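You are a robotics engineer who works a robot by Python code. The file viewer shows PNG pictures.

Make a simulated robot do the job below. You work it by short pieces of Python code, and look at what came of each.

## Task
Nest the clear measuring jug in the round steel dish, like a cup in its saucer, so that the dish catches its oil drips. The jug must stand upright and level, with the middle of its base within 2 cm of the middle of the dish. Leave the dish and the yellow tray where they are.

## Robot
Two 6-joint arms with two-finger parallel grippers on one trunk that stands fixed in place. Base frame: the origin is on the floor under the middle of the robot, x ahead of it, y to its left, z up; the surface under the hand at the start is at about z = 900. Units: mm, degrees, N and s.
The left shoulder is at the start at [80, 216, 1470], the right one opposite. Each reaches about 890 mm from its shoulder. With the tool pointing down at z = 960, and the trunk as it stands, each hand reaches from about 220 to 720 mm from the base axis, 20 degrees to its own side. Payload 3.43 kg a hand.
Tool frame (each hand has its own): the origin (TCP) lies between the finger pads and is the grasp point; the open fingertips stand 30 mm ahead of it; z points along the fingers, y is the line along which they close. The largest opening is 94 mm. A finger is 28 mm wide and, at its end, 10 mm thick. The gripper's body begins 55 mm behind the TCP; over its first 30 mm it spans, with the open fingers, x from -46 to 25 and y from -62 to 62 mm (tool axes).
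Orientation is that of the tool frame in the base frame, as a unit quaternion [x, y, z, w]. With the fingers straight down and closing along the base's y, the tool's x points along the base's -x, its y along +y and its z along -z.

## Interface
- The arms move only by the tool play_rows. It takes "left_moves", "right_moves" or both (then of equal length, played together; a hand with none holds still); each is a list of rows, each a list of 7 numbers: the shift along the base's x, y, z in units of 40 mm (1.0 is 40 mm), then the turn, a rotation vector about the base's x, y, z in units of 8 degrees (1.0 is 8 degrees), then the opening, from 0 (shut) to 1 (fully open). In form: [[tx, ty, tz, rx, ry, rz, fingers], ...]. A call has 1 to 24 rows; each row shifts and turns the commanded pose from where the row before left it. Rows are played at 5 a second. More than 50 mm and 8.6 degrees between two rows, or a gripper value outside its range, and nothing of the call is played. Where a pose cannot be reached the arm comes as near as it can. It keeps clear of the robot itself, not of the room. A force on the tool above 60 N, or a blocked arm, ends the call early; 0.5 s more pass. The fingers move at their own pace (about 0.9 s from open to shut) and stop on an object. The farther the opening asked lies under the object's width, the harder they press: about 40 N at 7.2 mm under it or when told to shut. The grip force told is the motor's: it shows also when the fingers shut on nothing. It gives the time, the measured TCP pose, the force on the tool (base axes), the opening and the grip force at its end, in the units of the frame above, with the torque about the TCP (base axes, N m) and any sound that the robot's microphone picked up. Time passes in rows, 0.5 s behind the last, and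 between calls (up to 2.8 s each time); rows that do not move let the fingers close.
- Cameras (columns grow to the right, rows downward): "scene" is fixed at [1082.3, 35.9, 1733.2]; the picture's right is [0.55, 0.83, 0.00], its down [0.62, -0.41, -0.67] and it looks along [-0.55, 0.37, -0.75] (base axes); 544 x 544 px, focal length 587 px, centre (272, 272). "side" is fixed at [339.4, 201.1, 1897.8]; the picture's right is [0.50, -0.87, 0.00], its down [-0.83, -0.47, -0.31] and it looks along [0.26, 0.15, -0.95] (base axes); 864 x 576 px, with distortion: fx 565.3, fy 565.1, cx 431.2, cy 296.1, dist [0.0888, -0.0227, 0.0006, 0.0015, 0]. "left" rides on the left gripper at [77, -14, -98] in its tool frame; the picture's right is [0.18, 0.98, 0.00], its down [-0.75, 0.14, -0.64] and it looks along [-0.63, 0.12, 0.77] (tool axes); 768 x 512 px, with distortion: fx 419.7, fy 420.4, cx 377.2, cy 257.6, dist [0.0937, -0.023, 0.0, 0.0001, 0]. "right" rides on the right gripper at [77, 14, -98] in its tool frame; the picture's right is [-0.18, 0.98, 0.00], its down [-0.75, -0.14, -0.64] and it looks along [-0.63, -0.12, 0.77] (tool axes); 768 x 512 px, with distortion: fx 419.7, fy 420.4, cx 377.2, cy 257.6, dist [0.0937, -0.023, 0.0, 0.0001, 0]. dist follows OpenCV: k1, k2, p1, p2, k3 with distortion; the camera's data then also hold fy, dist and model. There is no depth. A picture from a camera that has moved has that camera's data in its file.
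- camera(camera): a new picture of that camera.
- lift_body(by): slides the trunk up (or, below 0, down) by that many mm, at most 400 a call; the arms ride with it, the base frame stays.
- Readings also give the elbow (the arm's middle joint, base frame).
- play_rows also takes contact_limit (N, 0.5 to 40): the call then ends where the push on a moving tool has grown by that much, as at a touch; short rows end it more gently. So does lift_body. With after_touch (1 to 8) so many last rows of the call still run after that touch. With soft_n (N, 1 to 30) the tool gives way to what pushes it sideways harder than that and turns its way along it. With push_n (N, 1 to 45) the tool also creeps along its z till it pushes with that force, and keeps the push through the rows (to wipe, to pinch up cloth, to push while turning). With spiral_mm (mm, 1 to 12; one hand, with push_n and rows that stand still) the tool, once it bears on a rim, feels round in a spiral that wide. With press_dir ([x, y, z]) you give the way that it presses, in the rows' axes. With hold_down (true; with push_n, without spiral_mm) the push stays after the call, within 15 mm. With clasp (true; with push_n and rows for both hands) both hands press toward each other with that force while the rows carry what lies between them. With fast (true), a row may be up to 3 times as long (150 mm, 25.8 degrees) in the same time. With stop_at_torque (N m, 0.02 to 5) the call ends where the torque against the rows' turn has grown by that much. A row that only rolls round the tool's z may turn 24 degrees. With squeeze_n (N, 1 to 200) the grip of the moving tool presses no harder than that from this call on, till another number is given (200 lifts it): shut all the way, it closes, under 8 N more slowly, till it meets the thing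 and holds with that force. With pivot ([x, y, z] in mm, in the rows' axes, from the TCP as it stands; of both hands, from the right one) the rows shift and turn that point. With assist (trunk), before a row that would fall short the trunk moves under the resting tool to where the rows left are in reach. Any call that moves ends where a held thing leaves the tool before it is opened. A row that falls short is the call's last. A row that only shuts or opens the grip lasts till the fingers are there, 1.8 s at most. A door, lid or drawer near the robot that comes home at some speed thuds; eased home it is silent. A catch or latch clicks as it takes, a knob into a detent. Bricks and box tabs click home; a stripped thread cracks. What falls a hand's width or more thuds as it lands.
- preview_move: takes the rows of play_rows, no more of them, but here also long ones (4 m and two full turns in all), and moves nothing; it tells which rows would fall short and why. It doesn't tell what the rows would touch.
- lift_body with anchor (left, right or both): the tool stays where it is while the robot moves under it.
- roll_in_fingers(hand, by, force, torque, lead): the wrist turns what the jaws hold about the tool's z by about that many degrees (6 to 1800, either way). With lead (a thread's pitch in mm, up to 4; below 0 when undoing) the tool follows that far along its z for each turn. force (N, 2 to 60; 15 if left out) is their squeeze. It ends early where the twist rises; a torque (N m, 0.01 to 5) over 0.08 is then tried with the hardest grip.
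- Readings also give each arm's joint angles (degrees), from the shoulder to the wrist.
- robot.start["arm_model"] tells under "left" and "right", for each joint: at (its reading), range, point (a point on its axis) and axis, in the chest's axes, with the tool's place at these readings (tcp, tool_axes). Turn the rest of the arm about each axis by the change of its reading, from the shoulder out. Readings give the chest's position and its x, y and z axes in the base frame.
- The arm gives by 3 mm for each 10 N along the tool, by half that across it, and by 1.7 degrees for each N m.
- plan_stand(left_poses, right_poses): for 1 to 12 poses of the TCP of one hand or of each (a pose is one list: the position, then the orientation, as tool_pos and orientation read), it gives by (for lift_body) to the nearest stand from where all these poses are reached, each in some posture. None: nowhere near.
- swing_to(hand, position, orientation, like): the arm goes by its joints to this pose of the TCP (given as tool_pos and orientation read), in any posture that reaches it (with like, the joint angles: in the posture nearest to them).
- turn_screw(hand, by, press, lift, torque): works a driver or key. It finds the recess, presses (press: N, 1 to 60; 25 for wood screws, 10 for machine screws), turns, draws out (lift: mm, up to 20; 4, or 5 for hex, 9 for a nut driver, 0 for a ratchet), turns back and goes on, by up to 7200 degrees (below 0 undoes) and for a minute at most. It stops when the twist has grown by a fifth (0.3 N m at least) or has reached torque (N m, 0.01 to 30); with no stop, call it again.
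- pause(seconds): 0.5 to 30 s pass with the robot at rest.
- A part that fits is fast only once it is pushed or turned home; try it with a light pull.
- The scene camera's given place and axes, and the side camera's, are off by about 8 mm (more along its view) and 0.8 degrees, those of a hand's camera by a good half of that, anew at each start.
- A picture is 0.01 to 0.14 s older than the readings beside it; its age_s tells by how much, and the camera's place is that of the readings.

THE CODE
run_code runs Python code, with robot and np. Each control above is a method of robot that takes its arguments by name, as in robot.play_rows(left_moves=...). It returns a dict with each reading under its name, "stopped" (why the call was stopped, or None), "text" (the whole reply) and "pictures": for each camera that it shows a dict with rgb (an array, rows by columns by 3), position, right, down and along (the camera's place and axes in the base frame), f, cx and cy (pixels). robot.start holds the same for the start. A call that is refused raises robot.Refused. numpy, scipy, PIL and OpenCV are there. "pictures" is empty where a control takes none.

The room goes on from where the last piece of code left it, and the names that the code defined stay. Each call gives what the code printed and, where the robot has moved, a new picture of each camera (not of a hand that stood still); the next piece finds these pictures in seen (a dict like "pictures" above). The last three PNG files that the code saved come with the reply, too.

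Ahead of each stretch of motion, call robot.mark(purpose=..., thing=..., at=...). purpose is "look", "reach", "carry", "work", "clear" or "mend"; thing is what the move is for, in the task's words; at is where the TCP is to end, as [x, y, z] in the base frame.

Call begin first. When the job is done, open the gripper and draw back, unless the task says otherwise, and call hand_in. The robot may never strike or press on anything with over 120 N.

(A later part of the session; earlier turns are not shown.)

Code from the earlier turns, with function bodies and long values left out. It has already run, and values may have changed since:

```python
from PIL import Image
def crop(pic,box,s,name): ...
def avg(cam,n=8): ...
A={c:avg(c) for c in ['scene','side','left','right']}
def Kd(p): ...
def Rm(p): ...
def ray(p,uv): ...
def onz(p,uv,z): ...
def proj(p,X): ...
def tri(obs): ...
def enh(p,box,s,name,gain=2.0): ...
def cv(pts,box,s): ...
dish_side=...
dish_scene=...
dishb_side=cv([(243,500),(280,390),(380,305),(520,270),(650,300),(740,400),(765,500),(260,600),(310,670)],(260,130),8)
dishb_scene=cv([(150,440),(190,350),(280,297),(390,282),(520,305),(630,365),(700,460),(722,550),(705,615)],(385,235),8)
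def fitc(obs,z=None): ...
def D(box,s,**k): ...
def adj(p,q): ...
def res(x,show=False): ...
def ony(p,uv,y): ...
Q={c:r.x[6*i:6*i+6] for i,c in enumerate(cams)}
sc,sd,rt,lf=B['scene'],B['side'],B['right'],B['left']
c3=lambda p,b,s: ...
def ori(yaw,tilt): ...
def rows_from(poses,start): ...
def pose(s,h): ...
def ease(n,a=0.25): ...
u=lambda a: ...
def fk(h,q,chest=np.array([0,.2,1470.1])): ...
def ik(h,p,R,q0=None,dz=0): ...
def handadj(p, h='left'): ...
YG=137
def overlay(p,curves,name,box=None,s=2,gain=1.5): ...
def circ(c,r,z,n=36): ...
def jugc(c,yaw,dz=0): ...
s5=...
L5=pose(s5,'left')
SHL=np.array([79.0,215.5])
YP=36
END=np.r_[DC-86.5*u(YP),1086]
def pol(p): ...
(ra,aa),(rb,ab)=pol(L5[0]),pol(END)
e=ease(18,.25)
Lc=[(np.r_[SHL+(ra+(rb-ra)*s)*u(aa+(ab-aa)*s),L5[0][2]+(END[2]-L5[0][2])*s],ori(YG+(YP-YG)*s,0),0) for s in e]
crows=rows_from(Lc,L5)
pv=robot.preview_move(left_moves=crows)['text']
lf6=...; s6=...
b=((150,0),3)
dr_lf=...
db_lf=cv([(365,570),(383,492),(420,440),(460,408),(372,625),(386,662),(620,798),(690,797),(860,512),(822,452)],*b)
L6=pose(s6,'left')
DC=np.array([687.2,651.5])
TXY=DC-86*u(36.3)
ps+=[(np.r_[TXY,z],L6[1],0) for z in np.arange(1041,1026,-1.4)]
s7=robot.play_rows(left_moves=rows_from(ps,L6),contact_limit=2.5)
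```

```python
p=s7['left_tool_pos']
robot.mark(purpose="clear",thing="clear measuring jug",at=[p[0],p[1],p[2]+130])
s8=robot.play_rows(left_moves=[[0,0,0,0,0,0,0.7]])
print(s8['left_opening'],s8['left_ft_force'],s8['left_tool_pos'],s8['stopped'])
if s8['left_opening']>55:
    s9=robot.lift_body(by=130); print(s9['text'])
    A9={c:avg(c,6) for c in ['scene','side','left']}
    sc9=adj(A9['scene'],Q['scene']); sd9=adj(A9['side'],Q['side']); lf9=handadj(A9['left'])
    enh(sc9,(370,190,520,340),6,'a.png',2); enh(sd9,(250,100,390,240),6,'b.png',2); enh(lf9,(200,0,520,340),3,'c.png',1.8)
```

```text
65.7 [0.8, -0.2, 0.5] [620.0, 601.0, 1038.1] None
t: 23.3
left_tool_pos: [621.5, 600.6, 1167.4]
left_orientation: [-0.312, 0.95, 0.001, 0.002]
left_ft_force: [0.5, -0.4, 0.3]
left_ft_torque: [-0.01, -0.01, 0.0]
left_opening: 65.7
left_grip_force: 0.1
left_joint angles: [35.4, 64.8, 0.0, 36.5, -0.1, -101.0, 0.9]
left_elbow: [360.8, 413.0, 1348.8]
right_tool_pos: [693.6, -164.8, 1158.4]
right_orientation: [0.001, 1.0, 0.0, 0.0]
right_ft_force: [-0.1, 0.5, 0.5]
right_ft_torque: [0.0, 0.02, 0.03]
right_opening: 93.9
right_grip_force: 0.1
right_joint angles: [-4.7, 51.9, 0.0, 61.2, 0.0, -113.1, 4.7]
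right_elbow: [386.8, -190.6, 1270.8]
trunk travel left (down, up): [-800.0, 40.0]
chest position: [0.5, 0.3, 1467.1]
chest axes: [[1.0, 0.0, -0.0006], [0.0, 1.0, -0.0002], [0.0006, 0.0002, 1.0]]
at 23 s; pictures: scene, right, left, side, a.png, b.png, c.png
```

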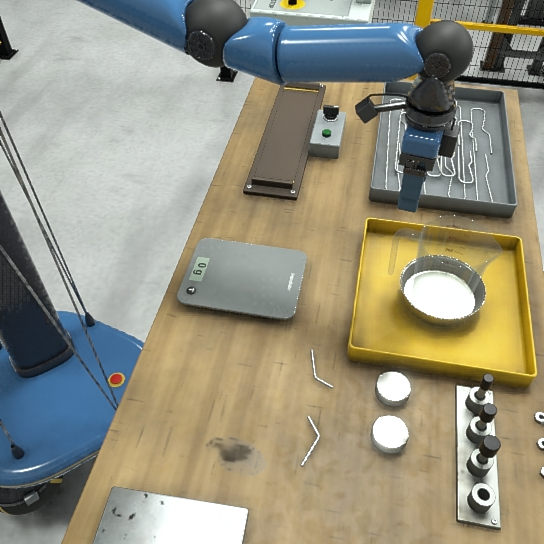

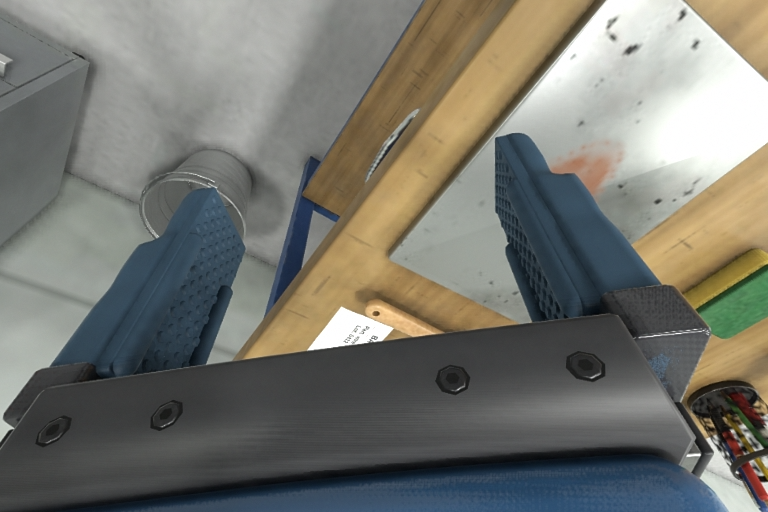

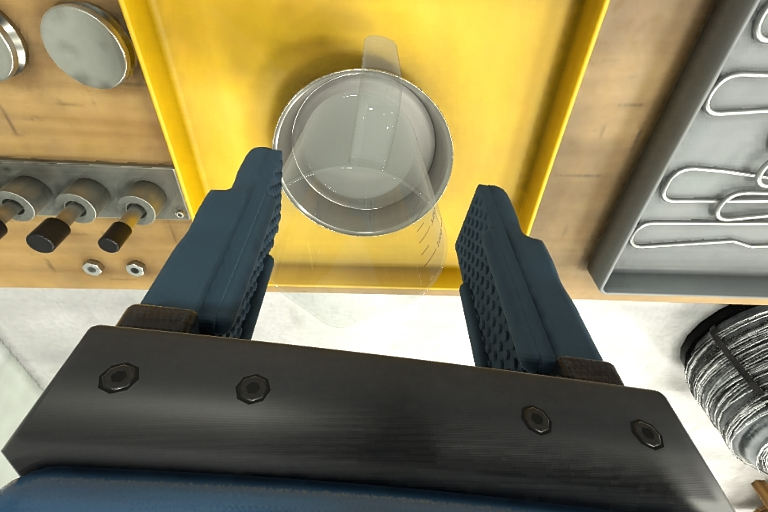

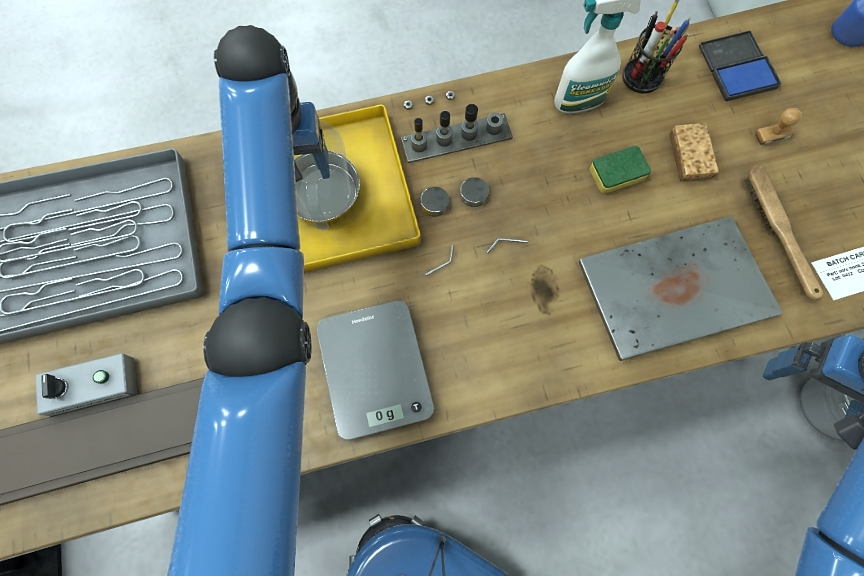

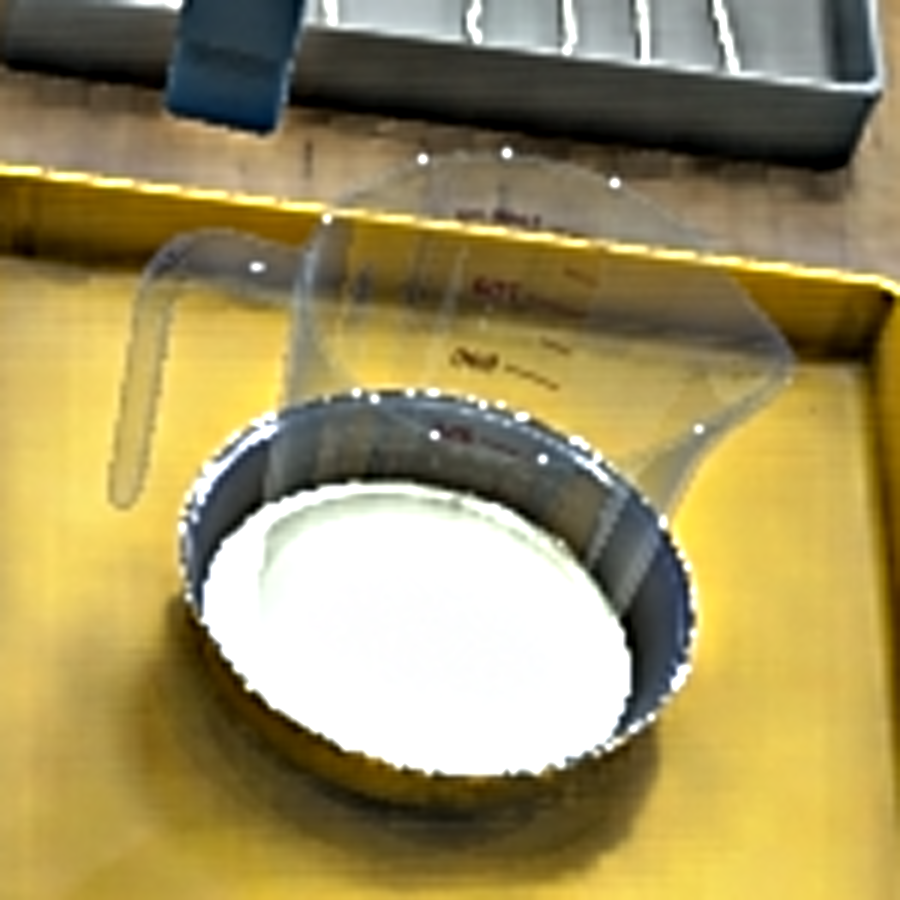

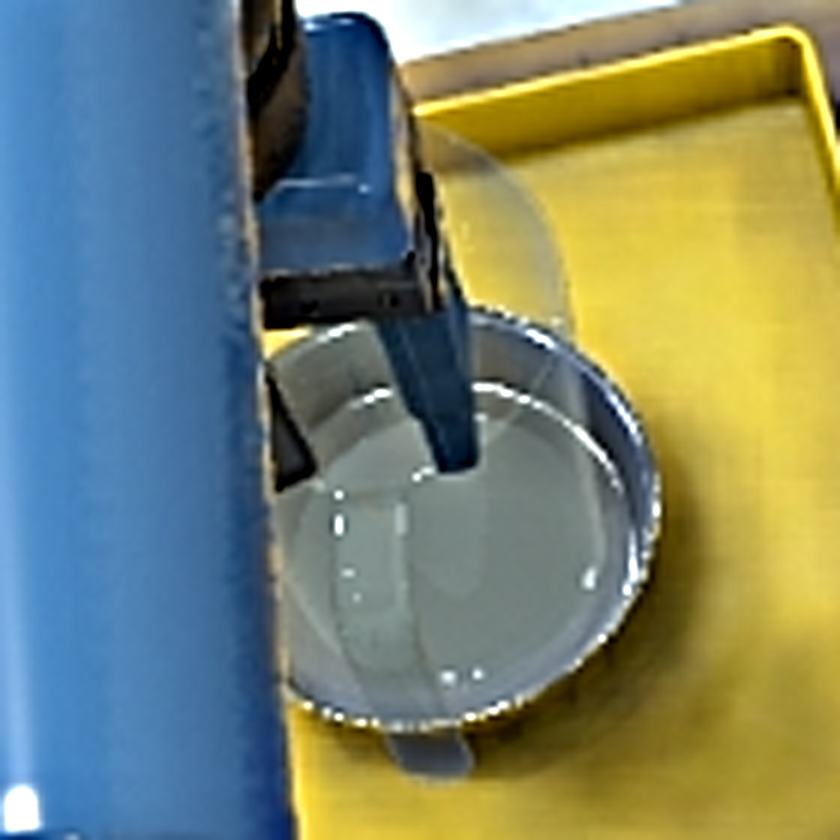

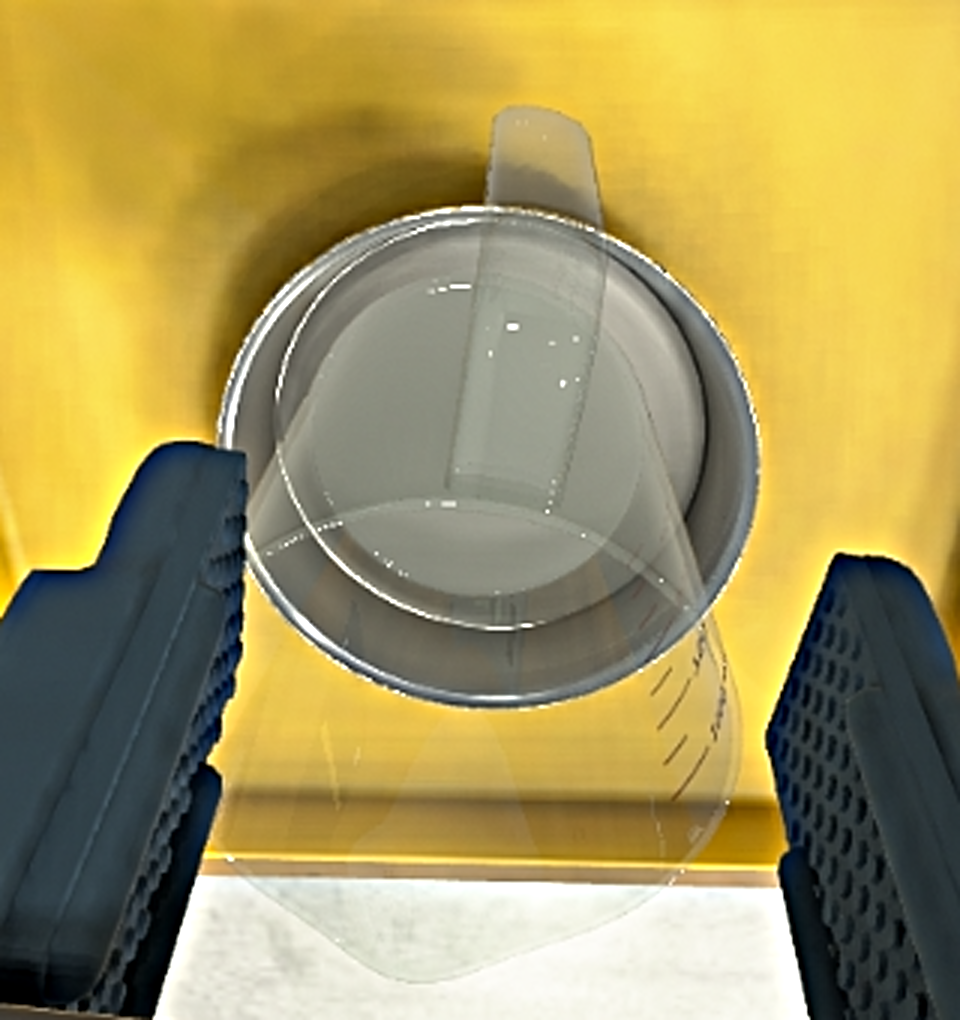

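```python
b=((200,0),3)
jb=cv([(322,380),(360,320),(420,285),(490,276),(570,305),(630,380),(640,480),(605,550),(550,586),(490,597),(400,575),(335,510)],*b)
db=cv([(277,410),(300,320),(370,245),(470,218),(660,310),(705,410),(695,510),(600,605),(500,628),(390,602),(310,530)],*b)
jr=cv([(265,553),(340,523),(445,502),(548,511),(583,535),(661,580),(710,635),(741,730),(727,803),(680,875),(230,858)],*b)
jrs=cv([(423,159),(507,153),(615,183),(327,218),(375,398),(434,435),(542,459)],(370,190),6)
print('jug base',fitc([(lf9,jb)],920),'dish floor',fitc([(lf9,db)],920))
print('jug rim',fitc([(lf9,jr)],1062.5),fitc([(lf9,jr),(sc9,jrs)]))
d=np.abs(A9['scene']['rgbf']-A['scene']['rgbf']).mean(2)
Image.fromarray(np.clip(d*4,0,255).astype(np.uint8)).resize((816,816)).save('a.png')
```

```text
jug base (array([691.2, 651.2,  49.2, 950. ]), np.float64(0.68)) dish floor (array([687.8, 652.7,  62.8, 950. ]), np.float64(0.86))
jug rim (array([690.2, 650. ,  58.8, 950. ]), np.float64(0.59)) (array([ 689.7,  649.3,   58.6, 1063. ]), np.float64(0.78))
at 23 s; pictures: a.png
```

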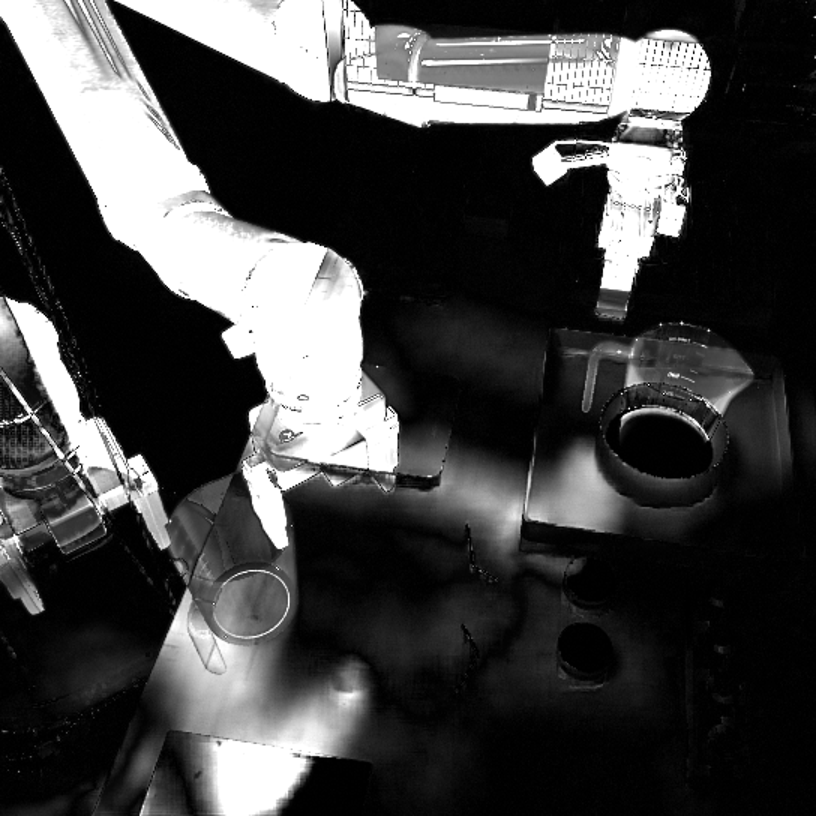

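Request:
hand_in()

```text
Handed in.
```

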